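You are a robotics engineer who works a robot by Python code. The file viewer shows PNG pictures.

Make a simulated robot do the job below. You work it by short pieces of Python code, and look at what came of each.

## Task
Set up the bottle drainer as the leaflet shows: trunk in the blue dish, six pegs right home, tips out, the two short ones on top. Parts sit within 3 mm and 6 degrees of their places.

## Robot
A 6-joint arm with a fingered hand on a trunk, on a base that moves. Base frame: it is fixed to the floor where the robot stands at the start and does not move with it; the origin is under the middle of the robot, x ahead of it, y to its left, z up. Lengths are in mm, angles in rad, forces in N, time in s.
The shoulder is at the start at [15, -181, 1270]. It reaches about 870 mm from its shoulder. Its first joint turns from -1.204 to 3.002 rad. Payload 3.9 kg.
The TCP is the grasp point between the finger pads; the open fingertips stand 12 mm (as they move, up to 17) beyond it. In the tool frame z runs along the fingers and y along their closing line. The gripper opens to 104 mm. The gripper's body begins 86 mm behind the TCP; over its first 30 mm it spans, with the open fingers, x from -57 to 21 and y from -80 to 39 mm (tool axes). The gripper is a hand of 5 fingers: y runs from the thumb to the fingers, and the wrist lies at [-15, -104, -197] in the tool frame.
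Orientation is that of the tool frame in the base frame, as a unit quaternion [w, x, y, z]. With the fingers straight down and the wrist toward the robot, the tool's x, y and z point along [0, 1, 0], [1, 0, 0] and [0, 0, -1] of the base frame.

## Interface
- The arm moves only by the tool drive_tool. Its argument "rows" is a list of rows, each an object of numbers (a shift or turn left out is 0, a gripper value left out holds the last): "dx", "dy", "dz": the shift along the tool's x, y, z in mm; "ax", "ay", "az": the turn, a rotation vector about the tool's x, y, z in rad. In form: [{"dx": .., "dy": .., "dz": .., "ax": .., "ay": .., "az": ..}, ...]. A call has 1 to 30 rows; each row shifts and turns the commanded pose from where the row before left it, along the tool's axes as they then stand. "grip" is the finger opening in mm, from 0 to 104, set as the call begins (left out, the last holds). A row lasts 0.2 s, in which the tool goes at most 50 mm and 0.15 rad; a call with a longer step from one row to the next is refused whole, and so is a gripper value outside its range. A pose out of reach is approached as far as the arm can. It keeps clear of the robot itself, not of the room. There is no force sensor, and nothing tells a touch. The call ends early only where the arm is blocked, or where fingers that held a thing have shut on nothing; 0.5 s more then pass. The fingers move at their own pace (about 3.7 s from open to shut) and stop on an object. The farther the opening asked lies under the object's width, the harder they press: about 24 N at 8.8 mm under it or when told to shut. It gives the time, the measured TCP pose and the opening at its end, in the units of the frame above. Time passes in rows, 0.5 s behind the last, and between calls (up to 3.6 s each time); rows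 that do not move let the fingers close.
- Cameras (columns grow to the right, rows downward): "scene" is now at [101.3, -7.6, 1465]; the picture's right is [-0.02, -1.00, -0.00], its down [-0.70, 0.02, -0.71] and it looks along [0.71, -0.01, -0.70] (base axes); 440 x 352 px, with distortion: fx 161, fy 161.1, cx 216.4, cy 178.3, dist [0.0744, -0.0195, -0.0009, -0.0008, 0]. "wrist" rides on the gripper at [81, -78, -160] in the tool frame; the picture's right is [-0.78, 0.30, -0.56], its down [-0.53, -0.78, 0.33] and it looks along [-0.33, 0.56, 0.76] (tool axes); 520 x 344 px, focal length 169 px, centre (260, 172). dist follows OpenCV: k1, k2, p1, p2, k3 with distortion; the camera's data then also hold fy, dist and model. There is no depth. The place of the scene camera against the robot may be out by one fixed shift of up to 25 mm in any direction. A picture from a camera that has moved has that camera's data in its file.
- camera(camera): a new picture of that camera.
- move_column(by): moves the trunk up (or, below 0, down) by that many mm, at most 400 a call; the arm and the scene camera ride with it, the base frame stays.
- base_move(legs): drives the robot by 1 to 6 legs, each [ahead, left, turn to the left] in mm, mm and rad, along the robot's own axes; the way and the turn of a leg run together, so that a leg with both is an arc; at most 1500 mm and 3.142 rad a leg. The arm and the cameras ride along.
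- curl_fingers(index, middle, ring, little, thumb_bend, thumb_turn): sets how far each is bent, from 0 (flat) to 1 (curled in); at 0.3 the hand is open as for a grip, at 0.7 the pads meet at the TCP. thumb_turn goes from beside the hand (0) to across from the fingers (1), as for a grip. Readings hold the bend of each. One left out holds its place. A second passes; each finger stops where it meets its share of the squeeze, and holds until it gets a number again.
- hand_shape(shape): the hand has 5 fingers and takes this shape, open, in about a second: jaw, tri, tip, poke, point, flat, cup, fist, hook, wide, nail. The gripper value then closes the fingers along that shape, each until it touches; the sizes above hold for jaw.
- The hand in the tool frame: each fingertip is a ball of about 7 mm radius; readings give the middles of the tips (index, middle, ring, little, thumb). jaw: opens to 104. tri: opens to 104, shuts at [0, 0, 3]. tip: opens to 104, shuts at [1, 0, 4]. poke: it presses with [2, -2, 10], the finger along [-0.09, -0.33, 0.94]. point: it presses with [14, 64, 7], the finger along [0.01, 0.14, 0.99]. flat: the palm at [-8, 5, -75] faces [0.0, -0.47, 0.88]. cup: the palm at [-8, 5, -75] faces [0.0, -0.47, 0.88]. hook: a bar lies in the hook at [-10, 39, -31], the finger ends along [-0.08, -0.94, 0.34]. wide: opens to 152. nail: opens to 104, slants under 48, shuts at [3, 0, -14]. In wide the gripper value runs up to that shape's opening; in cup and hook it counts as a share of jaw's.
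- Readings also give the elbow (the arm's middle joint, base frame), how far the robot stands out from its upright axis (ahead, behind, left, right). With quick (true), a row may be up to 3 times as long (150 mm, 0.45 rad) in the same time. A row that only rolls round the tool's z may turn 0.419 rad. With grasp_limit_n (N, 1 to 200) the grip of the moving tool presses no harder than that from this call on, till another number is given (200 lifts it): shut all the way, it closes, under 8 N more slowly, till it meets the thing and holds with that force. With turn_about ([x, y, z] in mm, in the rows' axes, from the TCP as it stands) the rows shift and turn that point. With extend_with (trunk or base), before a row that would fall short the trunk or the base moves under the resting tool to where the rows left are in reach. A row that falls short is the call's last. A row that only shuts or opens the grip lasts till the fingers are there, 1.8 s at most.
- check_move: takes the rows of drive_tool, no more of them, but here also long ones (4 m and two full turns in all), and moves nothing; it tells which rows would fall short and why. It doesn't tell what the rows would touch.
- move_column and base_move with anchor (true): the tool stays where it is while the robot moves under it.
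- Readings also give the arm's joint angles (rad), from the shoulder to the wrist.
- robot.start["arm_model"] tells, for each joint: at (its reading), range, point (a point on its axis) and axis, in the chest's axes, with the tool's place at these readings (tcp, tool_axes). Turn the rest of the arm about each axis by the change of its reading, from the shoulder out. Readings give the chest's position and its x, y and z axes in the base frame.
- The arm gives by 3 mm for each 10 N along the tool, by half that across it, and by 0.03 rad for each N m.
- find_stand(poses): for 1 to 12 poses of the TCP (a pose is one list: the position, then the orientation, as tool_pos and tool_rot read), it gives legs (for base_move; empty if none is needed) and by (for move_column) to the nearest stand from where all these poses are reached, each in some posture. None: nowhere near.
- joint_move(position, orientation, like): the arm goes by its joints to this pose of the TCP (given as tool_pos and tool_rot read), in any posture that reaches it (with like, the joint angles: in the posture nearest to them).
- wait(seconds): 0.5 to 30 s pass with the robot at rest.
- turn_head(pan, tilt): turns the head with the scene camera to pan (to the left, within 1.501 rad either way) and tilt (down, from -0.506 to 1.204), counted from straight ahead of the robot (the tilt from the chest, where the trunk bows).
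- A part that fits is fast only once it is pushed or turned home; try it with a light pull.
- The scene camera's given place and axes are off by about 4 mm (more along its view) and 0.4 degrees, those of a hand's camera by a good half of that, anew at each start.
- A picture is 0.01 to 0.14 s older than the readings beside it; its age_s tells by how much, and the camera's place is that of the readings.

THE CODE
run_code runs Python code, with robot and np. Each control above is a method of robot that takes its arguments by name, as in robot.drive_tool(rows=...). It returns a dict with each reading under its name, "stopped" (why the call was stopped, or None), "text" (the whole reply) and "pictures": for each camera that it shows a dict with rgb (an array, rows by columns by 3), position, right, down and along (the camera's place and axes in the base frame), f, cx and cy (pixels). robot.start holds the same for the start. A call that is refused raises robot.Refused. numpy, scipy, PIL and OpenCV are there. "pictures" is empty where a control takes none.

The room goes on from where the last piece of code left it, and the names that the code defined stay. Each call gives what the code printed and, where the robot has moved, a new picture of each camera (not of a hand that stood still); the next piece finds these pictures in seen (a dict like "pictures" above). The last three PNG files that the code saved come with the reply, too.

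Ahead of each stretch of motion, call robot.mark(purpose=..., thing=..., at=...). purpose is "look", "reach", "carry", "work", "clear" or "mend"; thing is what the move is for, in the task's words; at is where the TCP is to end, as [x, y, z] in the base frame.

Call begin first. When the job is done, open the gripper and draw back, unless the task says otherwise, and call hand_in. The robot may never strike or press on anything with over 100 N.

Request:
begin()

```text
The code runs in /workdir/runs/start0.
time: 0.0
tool_pos: [449.3, -410.4, 1070.0]
tool_rot: [-0.001, 0.707, 0.707, 0.001]
finger_gap: 103.8
shape: jaw
bend: [0.3, 0.3, 0.3, 0.3, 0.3, 0.97]
fingertips: [[6.2, 57.9, 3.2], [-10.8, 59.0, 4.0], [-27.9, 59.3, -0.3], [-43.2, 56.8, -18.8], [0.4, -59.3, 1.9]]
joint angles: [0.024, 1.445, 0.0, 2.143, 1.094, -1.107, 0.644]
elbow: [45.5, -511.5, 1228.9]
trunk travel left (down, up): [-373.0, 84.0]
robot x, y, heading: [4.5, -1.8, -0.002]
stands out: [527.0, 284.0, 284.0, 586.0]
chest position: [-24.3, -5.0, 1269.9]
chest axes: [[0.9998, 0.0001, -0.0203], [0.0, 1.0, 0.0039], [0.0203, -0.0039, 0.9998]]
head pan, tilt: [-0.019, 0.757]
at 0 s; pictures: scene, wrist
```

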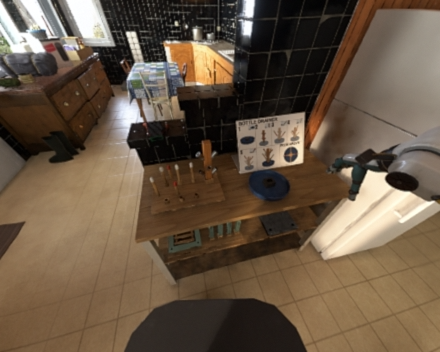

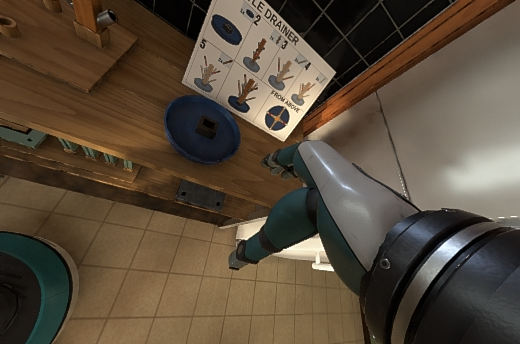

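```python
import numpy as np, cv2, json
from PIL import Image
s=robot.start
print(s.keys())
for k,v in s.items():
    if k not in('pictures','text'): print(k,v)
for c,p in s['pictures'].items():
    print(c,{k:v for k,v in p.items() if k!='rgb'})
def save(img,name,box=None,sc=4):
    if box: img=img[box[1]:box[3],box[0]:box[2]]
    im=cv2.resize(np.asarray(img),None,fx=sc,fy=sc,interpolation=cv2.INTER_CUBIC)
    Image.fromarray(im).save(name)
save(s['pictures']['scene']['rgb'],'a.png',(120,90,360,290),5)
save(s['pictures']['wrist']['rgb'],'b.png',(140,0,360,180),6)
```

```text
dict_keys(['stopped', 'text', 'time', 'tool_pos', 'tool_rot', 'finger_gap', 'shape', 'bend', 'fingertips', 'joint angles', 'elbow', 'trunk travel left (down, up)', 'robot x, y, heading', 'stands out', 'chest position', 'chest axes', 'head pan, tilt', 'pictures', 'arm_model'])
stopped None
time 0.0
tool_pos [449.3, -410.4, 1070.0]
tool_rot [-0.001, 0.707, 0.707, 0.001]
finger_gap 103.8
shape jaw
bend [0.3, 0.3, 0.3, 0.3, 0.3, 0.97]
fingertips [[6.2, 57.9, 3.2], [-10.8, 59.0, 4.0], [-27.9, 59.3, -0.3], [-43.2, 56.8, -18.8], [0.4, -59.3, 1.9]]
joint angles [0.024, 1.445, 0.0, 2.143, 1.094, -1.107, 0.644]
elbow [45.5, -511.5, 1228.9]
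trunk travel left (down, up) [-373.0, 84.0]
robot x, y, heading [4.5, -1.8, -0.002]
stands out [527.0, 284.0, 284.0, 586.0]
chest position [-24.3, -5.0, 1269.9]
chest axes [[0.9998, 0.0001, -0.0203], [0.0, 1.0, 0.0039], [0.0203, -0.0039, 0.9998]]
head pan, tilt [-0.019, 0.757]
arm_model {'at': [0.02461, 1.44513, 0.0, 2.14379, 1.09502, -1.10724, 0.64385], 'range': [[-1.15192, 2.96706], [-0.40143, 2.56563], [0.0, 0.0], [0.03491, 2.51327], [-2.86234, 2.86234], [-2.00713, 2.00713], [-3.00197, 3.00197]], 'point': [[39.6, -106.6, 1.5], [39.6, -176.3, 1.8], [39.9, -274.9, -10.3], [70.4, -504.8, -37.6], [168.0, -477.5, -31.9], [370.0, -415.8, 9.2], [403.9, -416.1, -34.1]], 'axis': [[-0.0001, -1.0, 0.0039], [-0.9997, 0.0, -0.0249], [0.0, 0.0, 0.0], [-0.0247, -0.1214, 0.9923], [0.8383, 0.5382, 0.0867], [0.4728, -0.797, 0.3759], [0.6176, -0.0046, -0.7865]], 'slides': [False, False, False, False, False, False, False], 'tcp': [478.3, -402.0, -186.0], 'tool_axes': [[-0.0008, 1.0, -0.0065], [0.9998, 0.001, 0.0199], [0.0199, -0.0065, -0.9998]]}
scene {'position': array([ 101.3,   -7.6, 1465. ]), 'right': array([-0.0189, -0.9998, -0.0035]), 'down': array([-0.7012,  0.0158, -0.7128]), 'along': array([ 0.7127, -0.011 , -0.7013]), 'f': 161.0, 'cx': 216.4, 'cy': 178.3, 'fy': 161.1, 'dist': array([ 0.0744, -0.0195, -0.0009, -0.0008,  0.    ]), 'model': 'radial', 'age_s': 0.133}
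wrist {'position': array([ 372.2, -329.8, 1229.8]), 'right': array([ 0.2979, -0.7764,  0.5554]), 'down': array([-0.7757, -0.5359, -0.3332]), 'along': array([ 0.5563, -0.3316, -0.762 ]), 'f': 169.1, 'cx': 260.0, 'cy': 172.0, 'age_s': 0.142}
at 0 s; pictures: a.png, b.png
```

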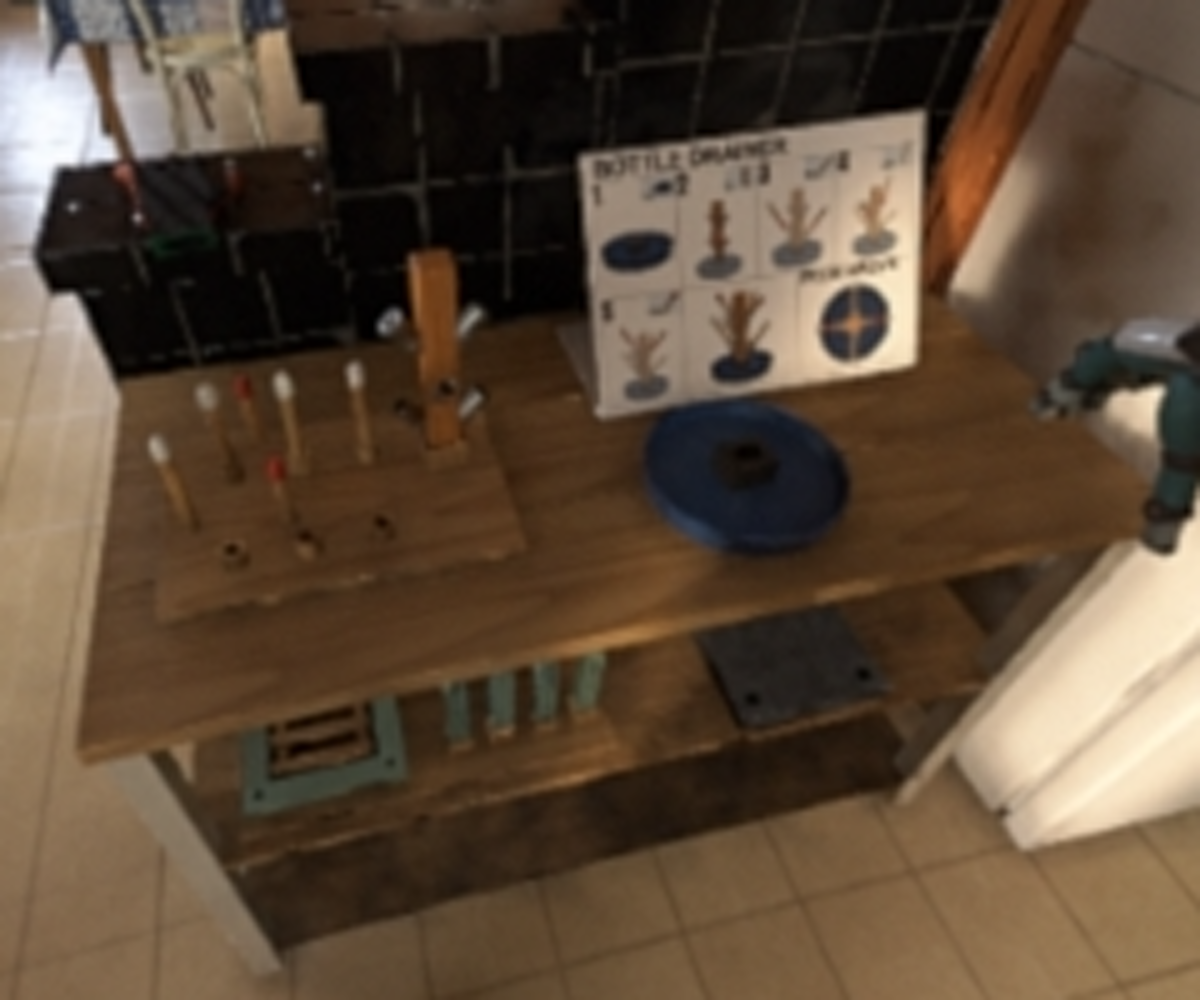

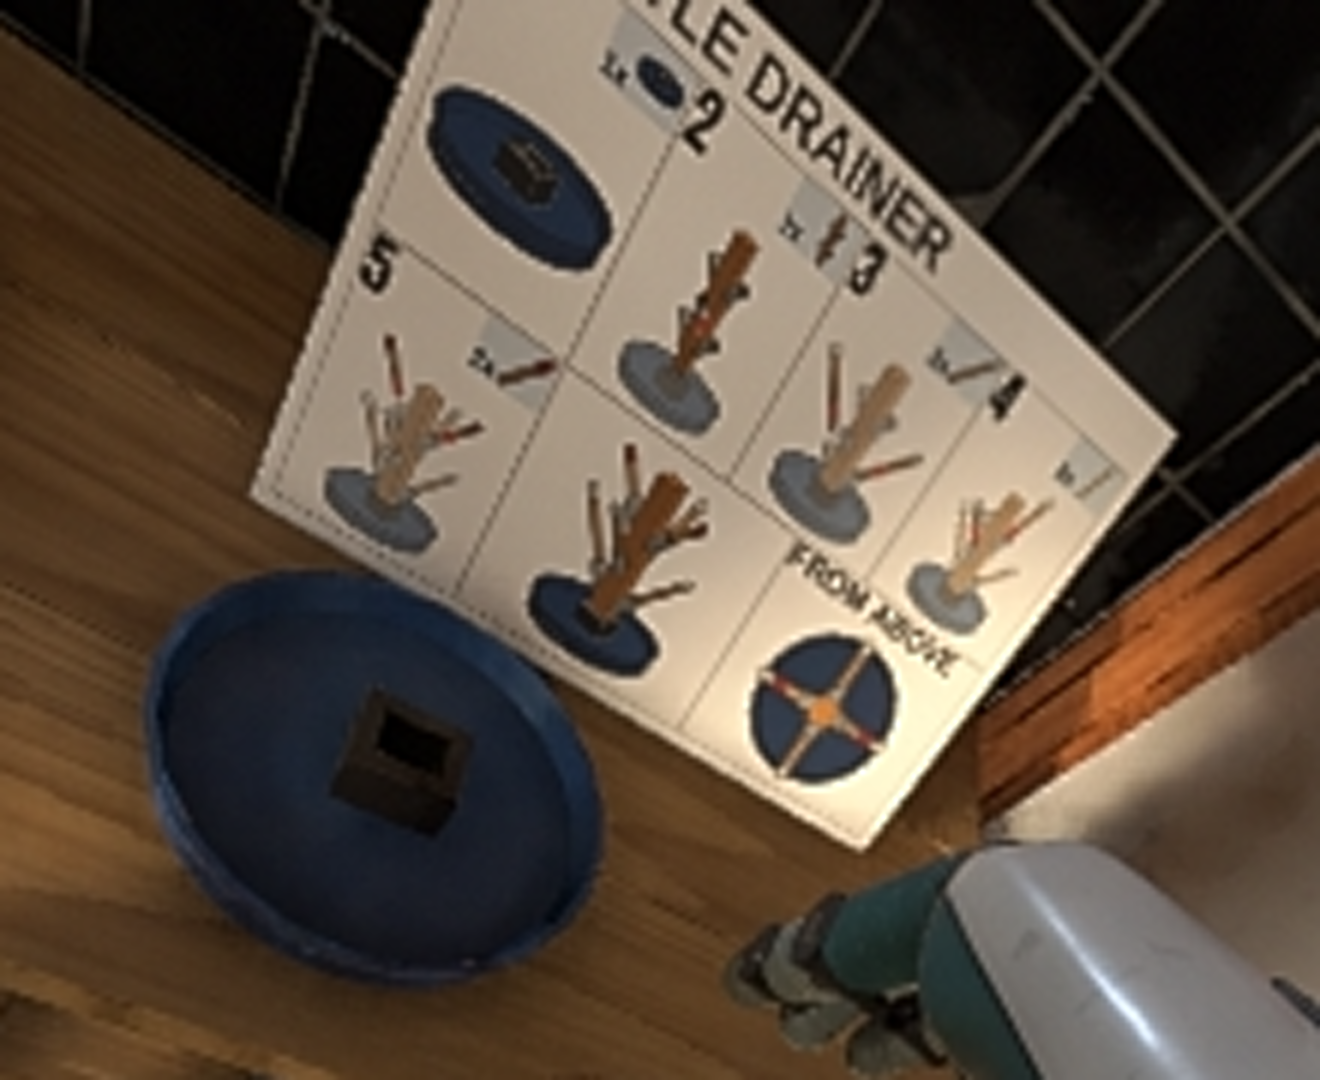

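```python
from scipy.spatial.transform import Rotation as Rot
from scipy.optimize import least_squares
np.set_printoptions(precision=3,suppress=True)
def q2R(q): return Rot.from_quat([q[1],q[2],q[3],q[0]]).as_matrix()
def R2q(R):
    q=Rot.from_matrix(R).as_quat(); return [float(q[3]),float(q[0]),float(q[1]),float(q[2])]
def camR(p): return np.stack([p['right'],p['down'],p['along']],1)
def K(p): return np.array([[p['f'],0,p['cx']],[0,p.get('fy',p['f']),p['cy']],[0,0,1.]])
def ray(p,uv):
    d=np.array(p.get('dist',np.zeros(5)),float)
    n=cv2.undistortPoints(np.array([[uv]],float),K(p),d)[0,0]
    r=camR(p)@np.array([n[0],n[1],1]); return r/np.linalg.norm(r)
def proj(p,P):
    P=np.atleast_2d(np.array(P,float)); c=(P-p['position'])@camR(p)
    d=np.array(p.get('dist',np.zeros(5)),float)
    return cv2.projectPoints(c.reshape(-1,1,3),np.zeros(3),np.zeros(3),K(p),d)[0][:,0]
def onz(p,uv,z):
    r=ray(p,uv); return p['position']+r*(z-p['position'][2])/r[2]
def tri(obs):
    A=np.zeros((3,3));b=np.zeros(3)
    for p,uv in obs:
        r=ray(p,uv);M=np.eye(3)-np.outer(r,r);A+=M;b+=M@p['position']
    X=np.linalg.solve(A,b)
    return X,[np.round(proj(p,X)[0]-uv,1) for p,uv in obs]
def shot(cam,n=8):
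    ims=[]
    for i in range(n):
        r=robot.camera(camera=cam); p=dict(r['pictures'][cam]); ims.append(p['rgb'].astype(float))
    p['rgb']=np.clip(np.mean(ims,0)+.5,0,255).astype(np.uint8); p['f32']=np.mean(ims,0)
    p['rd']={k:v for k,v in r.items() if k not in('pictures','text')}
    return p
def zoom(p,name,box,sc=6,gam=0.7,pts=None,lines=None,grid=10):
    img=p.get('f32',p['rgb']).astype(np.float32)[box[1]:box[3],box[0]:box[2]]
    im=cv2.resize(img,None,fx=sc,fy=sc,interpolation=cv2.INTER_CUBIC)
    im=(255*(np.clip(im,0,255)/255)**gam).astype(np.uint8).copy()
    T=lambda u,v:(int(round((u-box[0]+.5)*sc-.5)),int(round((v-box[1]+.5)*sc-.5)))
    if grid:
        for u in range(-(-box[0]//grid)*grid,box[2],grid):
            x=T(u,0)[0]; cv2.line(im,(x,0),(x,8),(0,255,255),1); cv2.putText(im,str(u),(x-12,22),0,0.4,(0,255,255),1)
            for v in range(-(-box[1]//grid)*grid,box[3],grid):
                cv2.circle(im,T(u,v),1,(0,255,255),-1)
        for v in range(-(-box[1]//grid)*grid,box[3],grid):
            y=T(0,v)[1]; cv2.line(im,(0,y),(8,y),(0,255,255),1); cv2.putText(im,str(v),(10,y+4),0,0.4,(0,255,255),1)
    if pts is not None:
        for u,v in proj(p,pts): cv2.drawMarker(im,T(u,v),(0,255,0),cv2.MARKER_CROSS,9,1)
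    if lines is not None:
        for L in lines:
            uv=proj(p,L)
            for a,b in zip(uv[:-1],uv[1:]): cv2.line(im,T(*a),T(*b),(0,255,0),1,cv2.LINE_AA)
    Image.fromarray(im).save(name)
S0=shot('scene');W0=shot('wrist')
print(S0['rd'])
zoom(S0,'a.png',(135,130,235,220),12)
zoom(S0,'b.png',(225,105,325,205),11)
zoom(W0,'c.png',(0,0,260,180),5)
```

```text
{'stopped': None, 'taken': ''}
at 0 s; pictures: a.png, b.png, c.png
```

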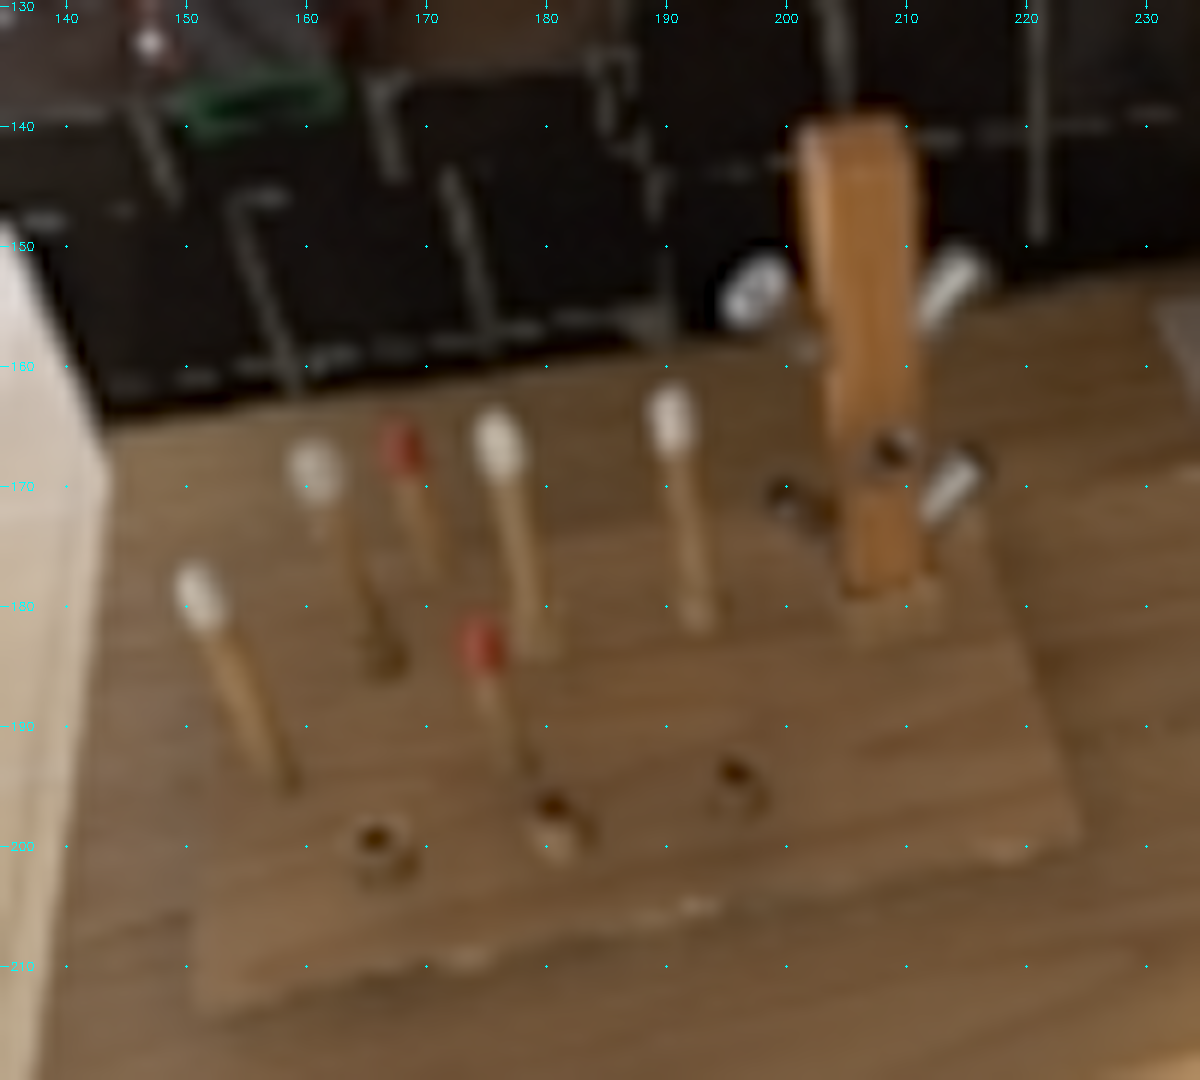

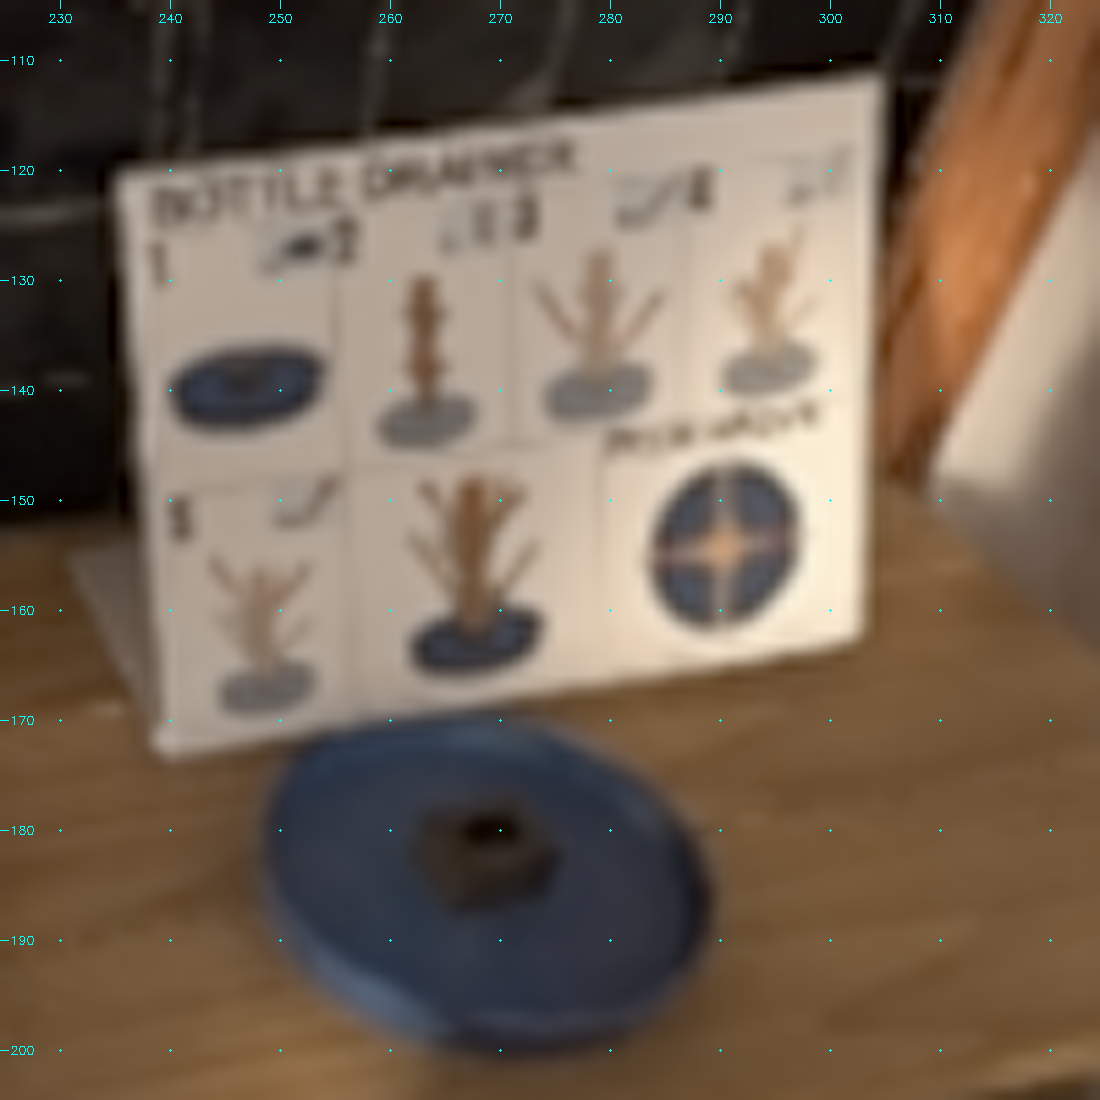

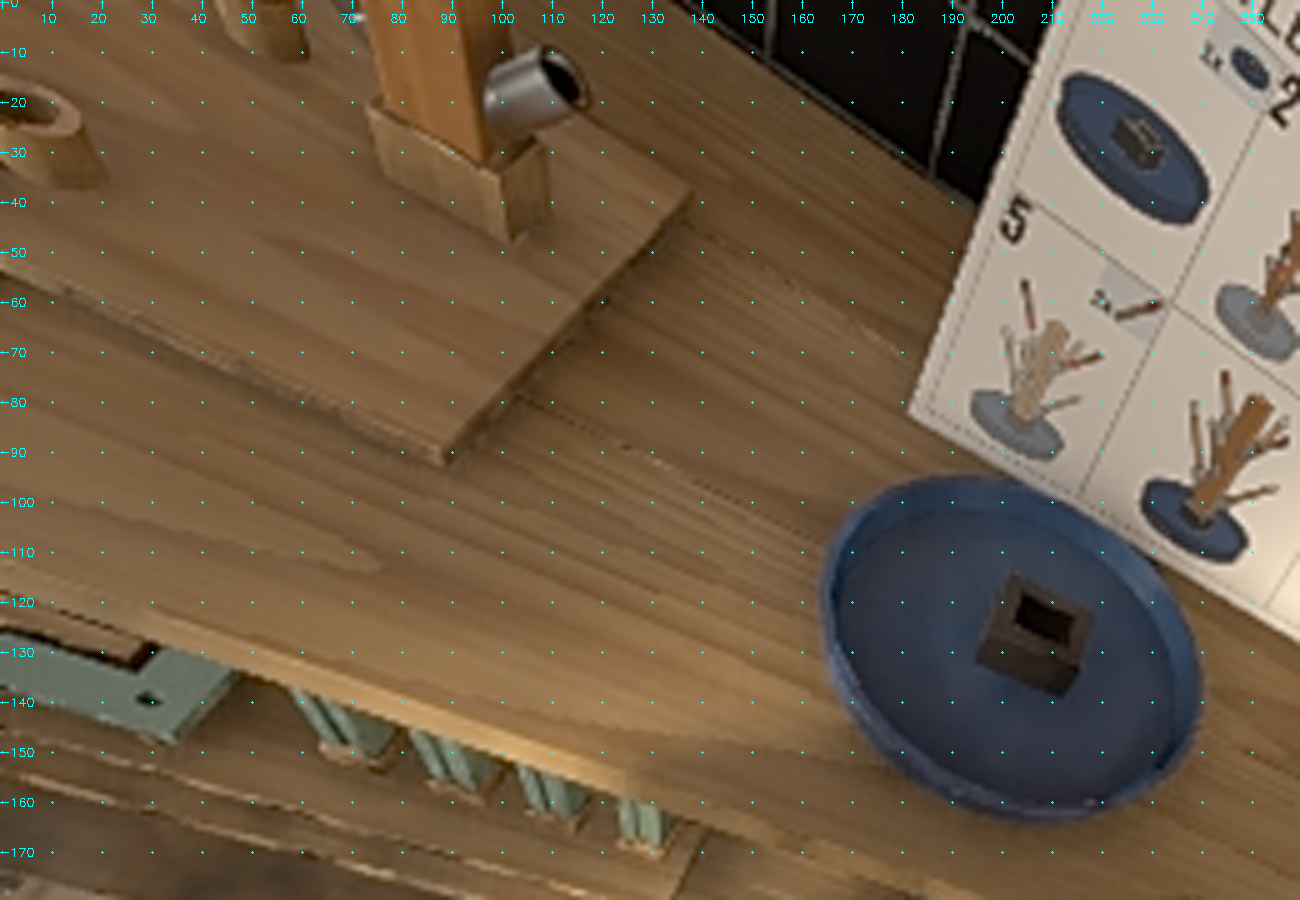

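```python
pairs={'board FR':((224.7,199.5),(88,91.5)),'leaf BL':((239,173.3),(181,82)),'leaf BR':((302.8,162.3),(283.5,141.5)),'leaf TR':((304.6,111.3),(335.7,72)),'hole':((269,180),(208,123)),'trunk holder FR bot':((213,181.5),(102,48.5)),'sock R low':((215.3,168.3),(112,15.5)),'empty':((195.8,194),(4,21))}
for k,(a,b) in pairs.items():
    print(k,tri([(S0,a),(W0,b)]))
```

```text
board FR (array([611.815, -60.286, 796.829]), [array([0.5, 1.5]), array([ 0.9, -3.6])])
leaf BL (array([ 823.011, -159.28 ,  783.222]), [array([0.2, 1.3]), array([ 1.1, -2.5])])
leaf BR (array([ 898.649, -570.69 ,  796.742]), [array([0.1, 1.5]), array([ 1.4, -2. ])])
leaf TR (array([1108.522, -565.853, 1033.709]), [array([-1. ,  1.1]), array([ 2.2, -0.6])])
hole (array([ 698.791, -298.954,  846.593]), [array([0.4, 1.5]), array([ 1.1, -2.9])])
trunk holder FR bot (array([732.983,   0.252, 803.375]), [array([0.3, 1.9]), array([ 1.3, -4.3])])
sock R low (array([758.147, -12.554, 883.317]), [array([0.1, 1.5]), array([ 1.4, -3.7])])
empty (array([629.567,  88.427, 823.747]), [array([0.3, 1.5]), array([ 0.9, -4.4])])
at 0 s; pictures: none, as the robot has not moved
```

```python
st=dict(robot.start)
def TR(r): return np.array(r['tool_pos'],float),q2R(r['tool_rot'])
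def tips(r):
    t,R=TR(r); return t+np.array(r['fingertips'])@R.T
zoom(S0,'a.png',(315,135,415,215),12,pts=tips(st))
zoom(W0,'b.png',(210,130,370,290),7,pts=tips(st))
zoom(S0,'c.png',(0,0,440,352),3,grid=20)
print(proj(S0,tips(st)))
for k,uv in {'tab FL':(136,241),'tab BL':(143,165),'tab BR':(309,149),'tab FR':(352,191),'edge':(300,208.5)}.items(): print(k,onz(S0,uv,790))
```

```text
[[329.217 176.19 ]
 [334.041 176.06 ]
 [339.832 175.015]
 [348.101 171.416]
 [352.855 203.627]]
tab FL [418.214 327.361 790.   ]
tab BL [919.465 451.305 790.   ]
tab BR [1068.615 -681.972  790.   ]
tab FR [ 674.129 -737.665  790.   ]
edge [ 565.559 -426.464  790.   ]
at 0 s; pictures: a.png, b.png, c.png
```

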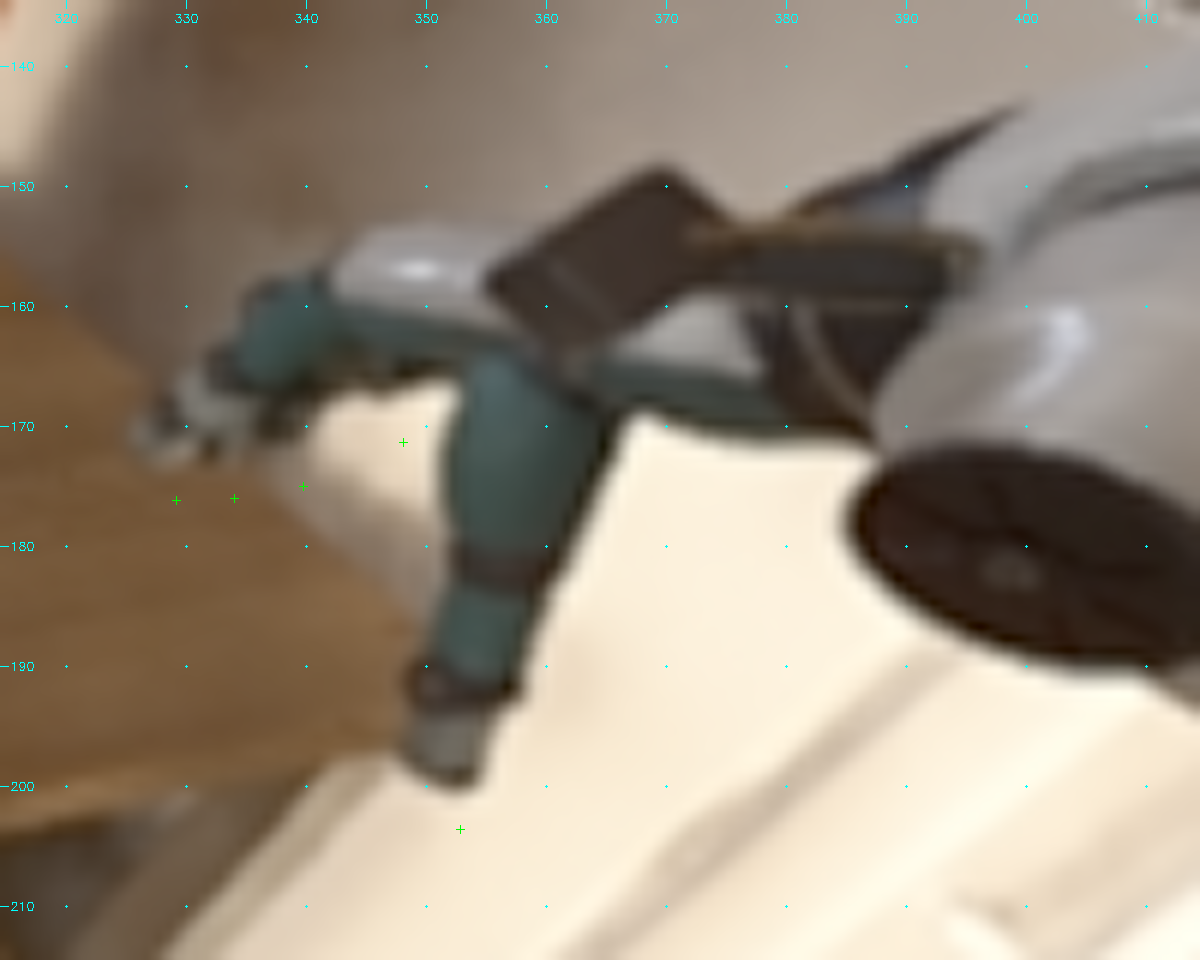

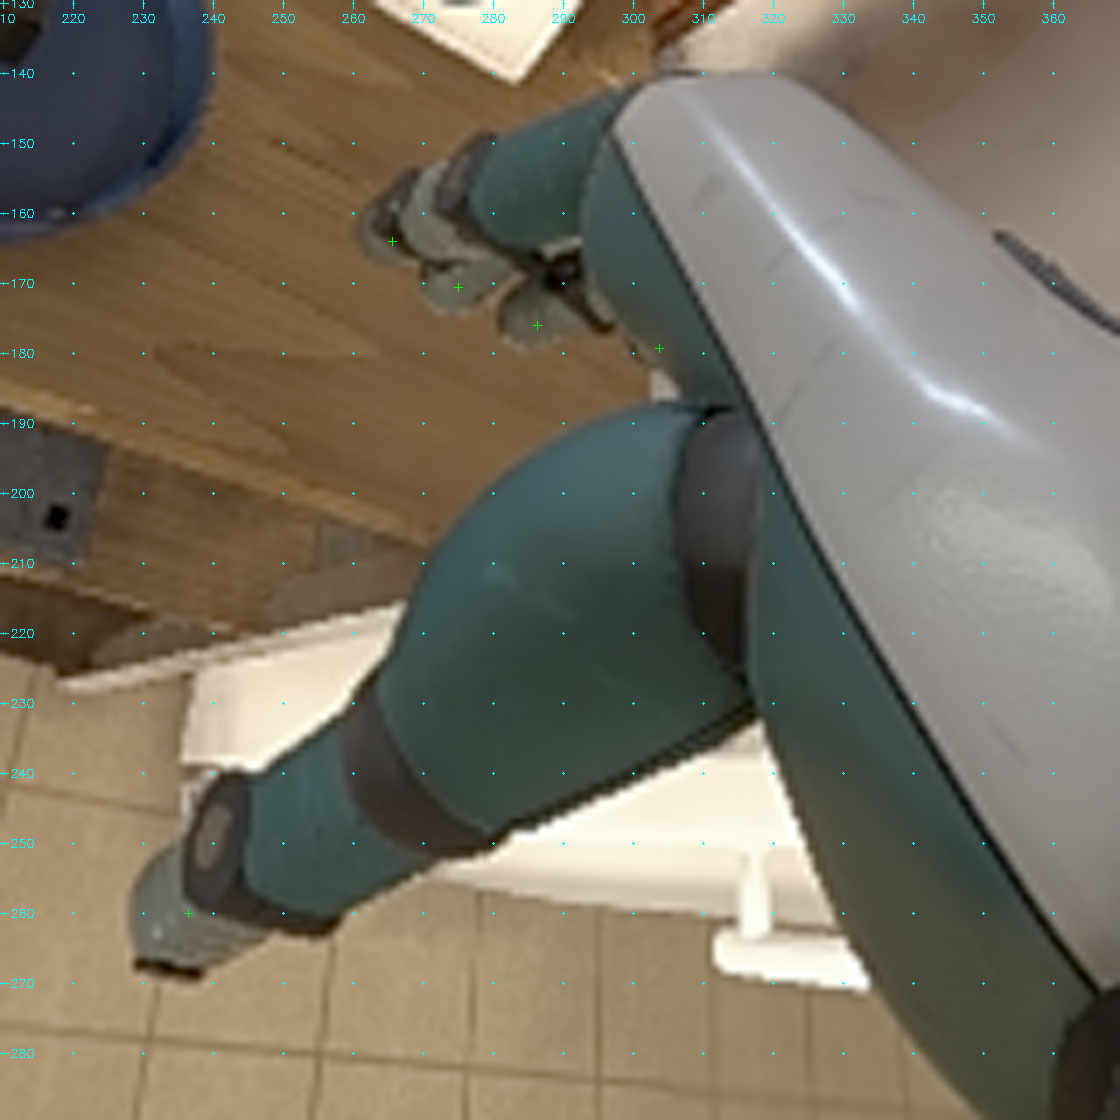

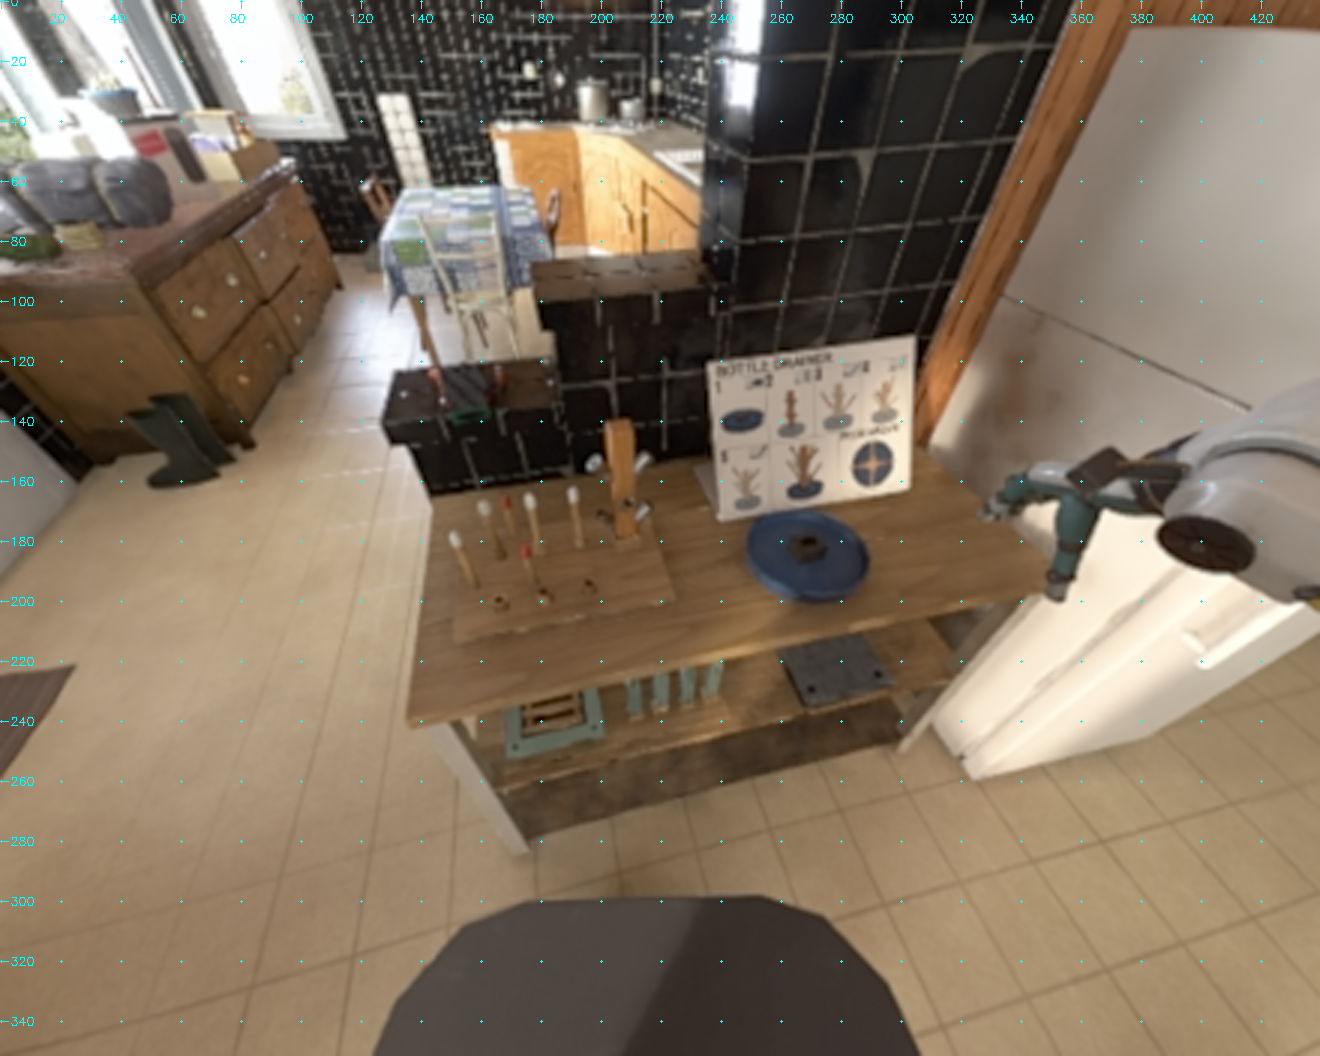

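```python
def shifted(p,d):
    q=dict(p); q['position']=p['position']+d; return q
tp=tips(st)
def res(d):
    S=shifted(S0,d); r=[]
    r+=list(proj(S,tp[0])[0]-[328.3,170.6]); r+=list(proj(S,tp[4])[0]-[351.5,196.9])
    for k,(a,b) in pairs.items():
        X,_=tri([(S,a),(W0,b)]); r+=list(proj(S,X)[0]-a)+list(proj(W0,X)[0]-b)
    return np.r_[r,d/15*0.5]
o=least_squares(res,np.zeros(3)); dS=o.x; print(dS,o.fun)
S0c=shifted(S0,dS)
for k,(a,b) in pairs.items(): print(k,tri([(S0c,a),(W0,b)]))
```

```text
[-15.79    0.734 -10.307] [ 0.227  0.309  0.263  0.235 -0.042 -0.128 -0.059  0.333 -0.014 -0.116
 -0.089  0.23   0.014  0.108  0.102 -0.14  -0.35   0.374  0.788 -0.218
 -0.029 -0.122 -0.082  0.238  0.049  0.295  0.217 -0.656 -0.011 -0.13
 -0.106  0.343 -0.045 -0.195 -0.092  0.603 -0.526  0.024 -0.344]
board FR (array([609.34 , -57.715, 783.416]), [array([-0. , -0.1]), array([-0.1,  0.3])])
leaf BL (array([ 820.17 , -158.954,  773.224]), [array([-0. , -0.1]), array([-0.1,  0.2])])
leaf BR (array([ 890.616, -570.462,  791.728]), [array([0. , 0.1]), array([ 0.1, -0.1])])
leaf TR (array([1054.637, -546.315, 1044.031]), [array([-0.4,  0.4]), array([ 0.8, -0.2])])
hole (array([ 698.329, -300.361,  833.272]), [array([-0. , -0.1]), array([-0.1,  0.2])])
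trunk holder FR bot (array([730.515,   2.5  , 792.265]), [array([0. , 0.3]), array([ 0.2, -0.7])])
sock R low (array([754.201, -11.385, 874.676]), [array([-0. , -0.1]), array([-0.1,  0.3])])
empty (array([626.095,  91.967, 812.614]), [array([-0. , -0.2]), array([-0.1,  0.6])])
at 0 s; pictures: none, as the robot has not moved
```

```python
ZT=777
for k,uv in {'tab FL':(136,241),'tab BL':(143,165),'tab BR':(309,149),'tab FR':(352,191),'edge':(300,208.5),'leaf BL':(239,173.3),'leaf BR':(302.8,162.3)}.items(): print(k,onz(S0c,uv,ZT))
for k,uv in {'bFL':(151.5,213.5),'bFR':(224.7,199.5),'bBR':(215.5,171)}.items(): print(k,onz(S0c,uv,785))
for k,uv in {'e1':(165.7,199.3),'e2':(180.5,196.7),'e3':(195.8,194)}.items(): print(k,onz(S0c,uv,812))
def vert(p,base,top,zb):
    B=onz(p,base,zb)
    f=lambda z: proj(p,[B[0],B[1],z[0]])[0]-top
    o=least_squares(f,[zb+100]); return B,o.x,o.fun
for k,(b,t) in {'L1':((158,194.5),(150.5,177.5)),'L2':((166.3,184.5),(160.3,167)),'L3':((179.3,182.5),(175.6,164.5)),'L4':((192.7,180.5),(190.3,162.7)),'S1':((171.7,178),(167.7,165)),'S2':((177.7,193),(174.5,182)),'T':((208.8,180),(205.7,141))}.items(): print(k,vert(S0c,b,t,787))
# dish
for uv in [(202,114),(217.8,122.3),(214,132.5),(197.7,124.3)]: print('boss',onz(W0,uv,833))
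for uv in [(204,117.5),(214.3,123),(212.3,129),(202,123.7)]: print('hole',onz(W0,uv,833))
for uv in [(163.5,118),(192,94.3),(240,138),(208,164)]: print('rim',onz(W0,uv,805))
zoom(W0,'a.png',(185,105,230,145),24,gam=0.5,grid=5)
zoom(W0,'b.png',(60,0,130,55),16,gam=0.6,grid=5)
```

```text
tab FL [403.689 329.432 777.   ]
tab BL [906.939 453.87  777.   ]
tab BR [1056.684 -683.928  777.   ]
tab FR [ 660.625 -739.844  777.   ]
edge [ 551.621 -427.401  777.   ]
leaf BL [ 815.108 -158.076  777.   ]
leaf BR [ 909.727 -583.415  777.   ]
bFL [532.012 298.708 785.   ]
bFR [607.282 -57.752 785.   ]
bBR [830.863 -13.002 785.   ]
e1 [594.77 239.   812.  ]
e2 [609.422 167.986 812.   ]
e3 [625.309  91.762 812.   ]
L1 (array([648.02 , 295.699, 787.   ]), array([914.709]), array([ 0.544, -0.221]))
L2 (array([720.327, 266.95 , 787.   ]), array([917.273]), array([ 0.246, -0.081]))
L3 (array([734.411, 196.298, 787.   ]), array([919.567]), array([-0.593,  0.144]))
L4 (array([748.87 , 121.038, 787.   ]), array([919.251]), array([-0.324,  0.05 ]))
S1 (array([772.403, 246.091, 787.   ]), array([886.886]), array([ 0.314, -0.089]))
S2 (array([655.732, 193.394, 787.   ]), array([872.576]), array([ 0.265, -0.07 ]))
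T (array([750.882,  27.383, 787.   ]), array([1046.882]), array([ 1.03 , -0.056]))
boss [ 713.125 -273.699  833.   ]
boss [ 723.159 -320.08   833.   ]
boss [ 684.061 -327.528  833.   ]
boss [ 674.749 -281.778  833.   ]
hole [ 707.062 -283.315  833.   ]
hole [ 713.056 -313.495  833.   ]
hole [ 690.766 -318.532  833.   ]
hole [ 684.931 -289.178  833.   ]
rim [ 649.13  -206.363  805.   ]
rim [ 776.937 -214.007  805.   ]
rim [ 750.28  -403.526  805.   ]
rim [ 604.462 -361.067  805.   ]
at 0 s; pictures: a.png, b.png
```

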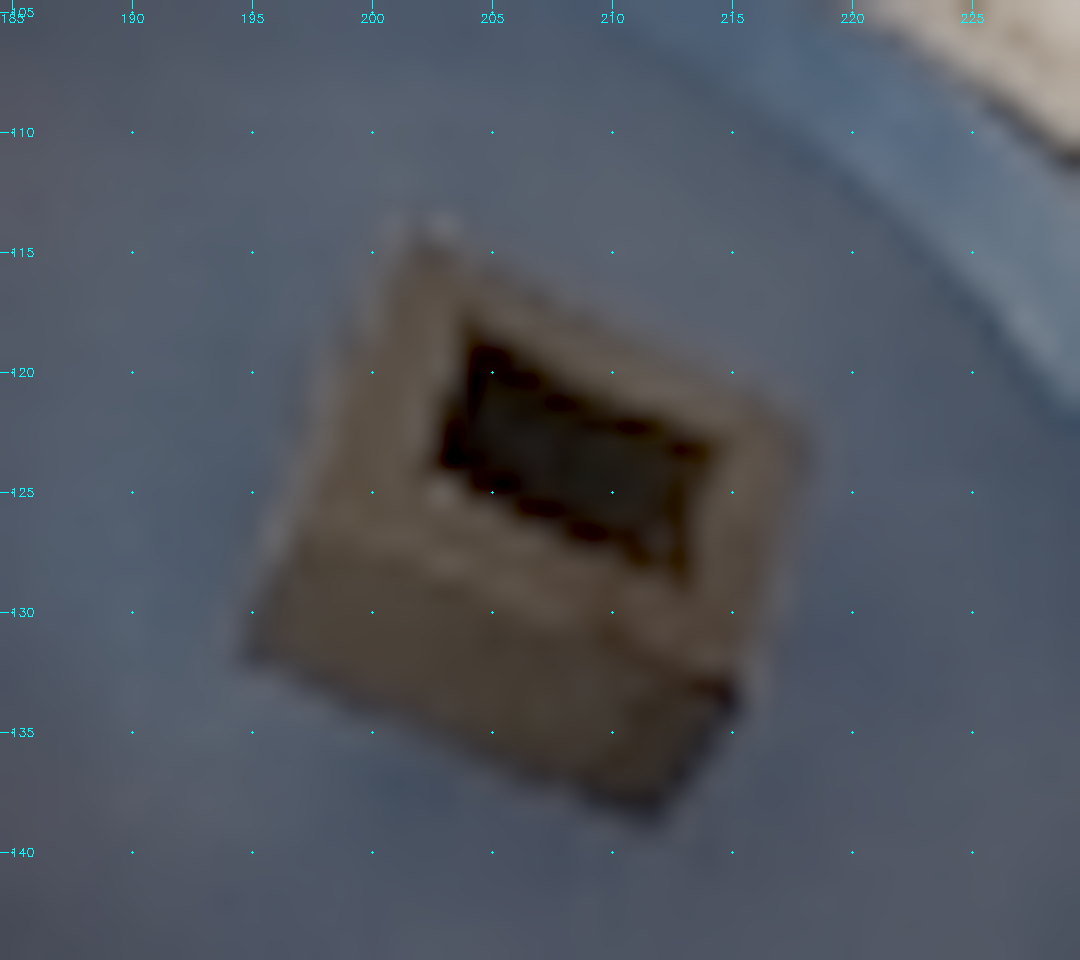

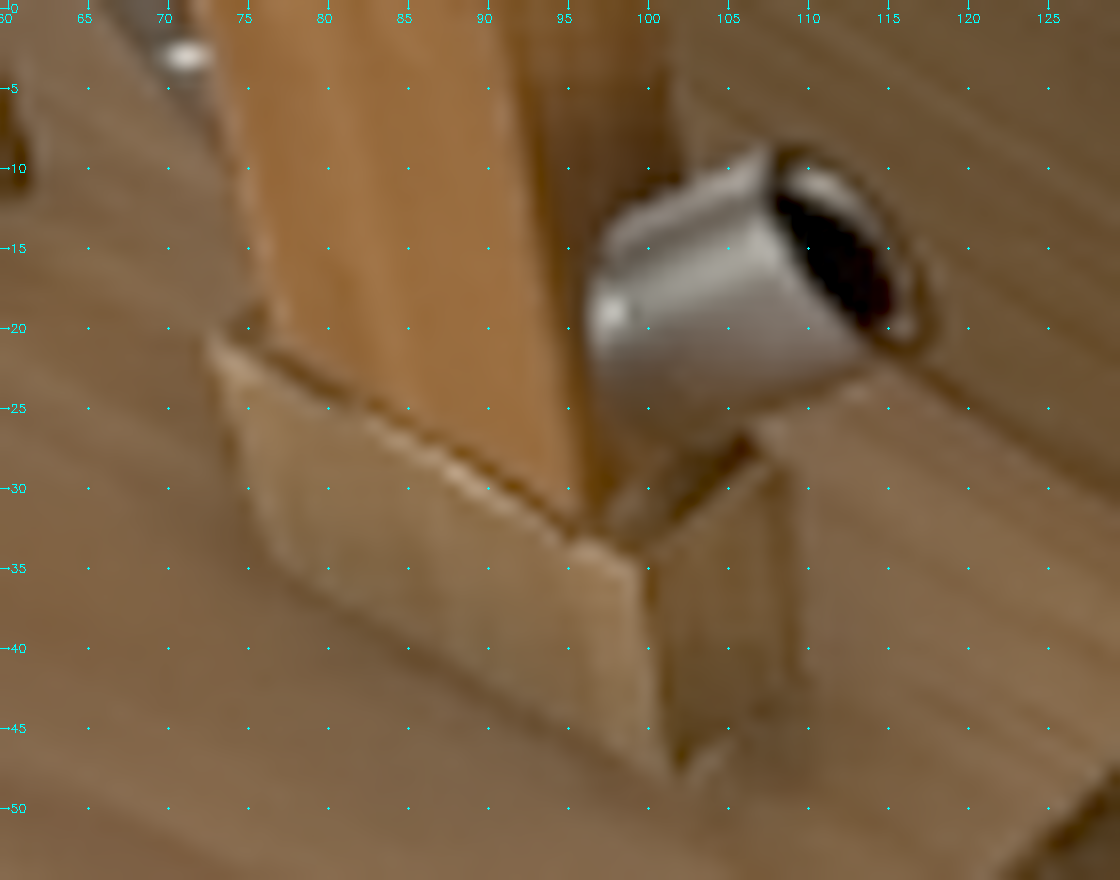

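```python
am=robot.start['arm_model']
AT=np.array(am['at']);RG=np.array(am['range']);PT=np.array(am['point']);AX=np.array(am['axis'])
TCP0=np.array(am['tcp']);TA0=np.array(am['tool_axes']).T
JI=[0,1,3,4,5,6]
def rotm(a,t):
    a=a/np.linalg.norm(a);Kx=np.array([[0,-a[2],a[1]],[a[2],0,-a[0]],[-a[1],a[0],0]]);return np.eye(3)+np.sin(t)*Kx+(1-np.cos(t))*Kx@Kx
def fk(q,full=False):
    R=np.eye(3);t=np.zeros(3);ps=[];ax=[]
    for i in JI:
        ps.append(R@PT[i]+t);ax.append(R@AX[i])
        Ri=rotm(AX[i],q[i]-AT[i]); t=t+R@(PT[i]-Ri@PT[i]); R=R@Ri
    if full: return R@TCP0+t,R@TA0,np.array(ps),np.array(ax)
    return R@TCP0+t,R@TA0
def rv(R): return cv2.Rodrigues(R)[0].ravel()
def ik(p,R,q0,it=60):
    q=np.array(q0,float)
    for k in range(it):
        t,Rt,ps,ax=fk(q,True)
        e=np.r_[(p-t)/300,rv(R@Rt.T)]
        if np.linalg.norm(e)<1e-3: return q,True
        J=np.vstack([np.cross(ax,t-ps).T/300,ax.T])
        d=J.T@np.linalg.solve(J@J.T+1e-3*np.eye(6),e)
        m=np.abs(d).max()
        if m>0.4: d*=0.4/m
        q[JI]+=d; q=np.clip(q,RG[:,0],RG[:,1])
    return q,False
def margin(q): return np.min(np.minimum(q-RG[:,0],RG[:,1]-q)[JI])
def chest(r): return np.array(r['chest position']),np.array(r['chest axes']).T
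c0,C0=chest(st); t,R=fk(np.array(st['joint angles'])); print(c0+C0@t, C0@R)
th=np.radians(11.5); U=np.array([np.cos(th),np.sin(th),0]);V=np.array([-np.sin(th),np.cos(th),0]);Z=np.array([0,0,1.])
def W(u,v,z): return u*U+v*V+z*Z
def uvz(P): return np.array(P)@np.stack([U,V,Z],1)
def Rzy(z,y):
    z=np.array(z,float);z/=np.linalg.norm(z);y=np.array(y,float);y=y-z*(y@z);y/=np.linalg.norm(y);return np.stack([np.cross(y,z),y,z],1)
def Rdown(yaw): return rotm(Z,yaw)@Rzy(-Z,U)
def Rsock(d,yaw,tilt=np.radians(45)):
    return rotm(np.cross(Z,d),tilt)@Rdown(yaw)
D=W(624,-434,0)
def standpose(u,v,h,dz):
    Rz=rotm(Z,th+h); return W(u,v,0)+Rz@np.array([-28.8,-3,1270+dz]),Rz@C0
targets={'T':(W(741,-124,1025),None),'Tin':(D+1070*Z,None),'L1':(W(694,160,900),None),'L4':(W(758,-31,900),None),'S1':(W(815,87,860),None),'L2':(W(759,118,900),None)}
for n,d,z in [('lowR',-V,875),('lowL',V,875),('midN',-U,925),('midF',U,925),('topR',-V,975),('topL',V,975)]:
    a=(d+Z)/2**.5; targets[n]=(D+d*40+z*Z+a*100,d)
def table(stand,yaws=np.radians([-90,-60,-30,0,30,60,90,120])):
    c,C=standpose(*stand)
    for n,(p,d) in targets.items():
        out=[]
        for y in yaws:
            R=Rdown(y) if d is None else Rsock(d,y)
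            q,ok=ik(C.T@(p-c),C.T@R,AT)
            out.append('%5.2f/%5.2f'%(margin(q),q[5]) if ok else '     --    ')
        print('%5s'%n,' '.join(out))
for stand in [(140,0,0,0),(140,-50,0,-80),(140,50,0,-80)]:
    print(stand);table(stand)
```

```text
[ 450.205 -406.64  1072.452] [[-0.     1.    -0.   ]
 [ 1.     0.    -0.003]
 [-0.003 -0.    -1.   ]]
(140, 0, 0, 0)
    T      --          --          --          --          --          --          --          --    
  Tin      --      0.16/-0.88  0.47/-0.76  0.56/-0.52  0.48/-1.53  0.14/-1.87      --          --    
   L1      --          --          --          --          --          --          --          --    
   L4      --          --          --          --          --          --          --          --    
   S1      --          --          --          --          --          --          --          --    
   L2      --          --          --          --          --          --          --          --    
 lowR  0.28/-1.73  0.41/-1.60  0.59/-1.42      --          --          --          --          --    
 lowL      --          --          --          --          --          --          --          --    
 midN      --          --          --          --          --          --          --          --    
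 midF      --          --          --          --          --          --          --          --    
 topR      --      0.20/-1.81  0.45/-1.56  0.39/-1.62      --          --          --          --    
 topL      --          --          --          --          --          --          --          --    
(140, -50, 0, -80)
    T      --          --          --          --          --          --          --          --    
  Tin      --          --      0.23/-0.74  0.38/-0.55  0.00/-0.56      --          --          --    
   L1      --          --          --          --          --          --          --          --    
   L4      --          --          --          --          --          --          --          --    
   S1      --          --          --          --          --          --          --          --    
   L2      --          --          --          --          --          --          --          --    
 lowR      --      0.25/-1.76  0.60/-1.40  0.61/-1.39      --          --          --          --    
 lowL      --          --          --          --          --          --          --          --    
 midN      --          --          --          --          --          --          --          --    
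 midF      --          --          --          --          --          --          --          --    
 topR  0.04/-1.29  0.01/-2.00  0.40/-1.61  0.50/-1.51  0.22/-1.79      --          --          --    
 topL      --          --          --          --          --          --          --          --    
(140, 50, 0, -80)
    T      --          --          --          --          --          --          --          --    
  Tin      --      0.23/-0.96  0.49/-0.83  0.52/-0.64  0.24/-1.76      --          --          --    
   L1      --          --          --          --          --          --          --          --    
   L4      --          --          --          --          --          --          --          --    
   S1      --          --          --          --          --          --          --          --    
   L2      --          --          --          --          --          --          --          --    
 lowR      --      0.33/-1.62      --          --          --          --          --          --    
 lowL      --          --          --          --      0.05/-0.69      --          --          --    
 midN      --          --          --          --          --          --          --          --    
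 midF      --          --          --          --          --          --          --          --    
 topR      --          --          --          --          --          --          --          --    
 topL      --          --          --          --          --          --          --          --
at 0 s; pictures: none, as the robot has not moved
```

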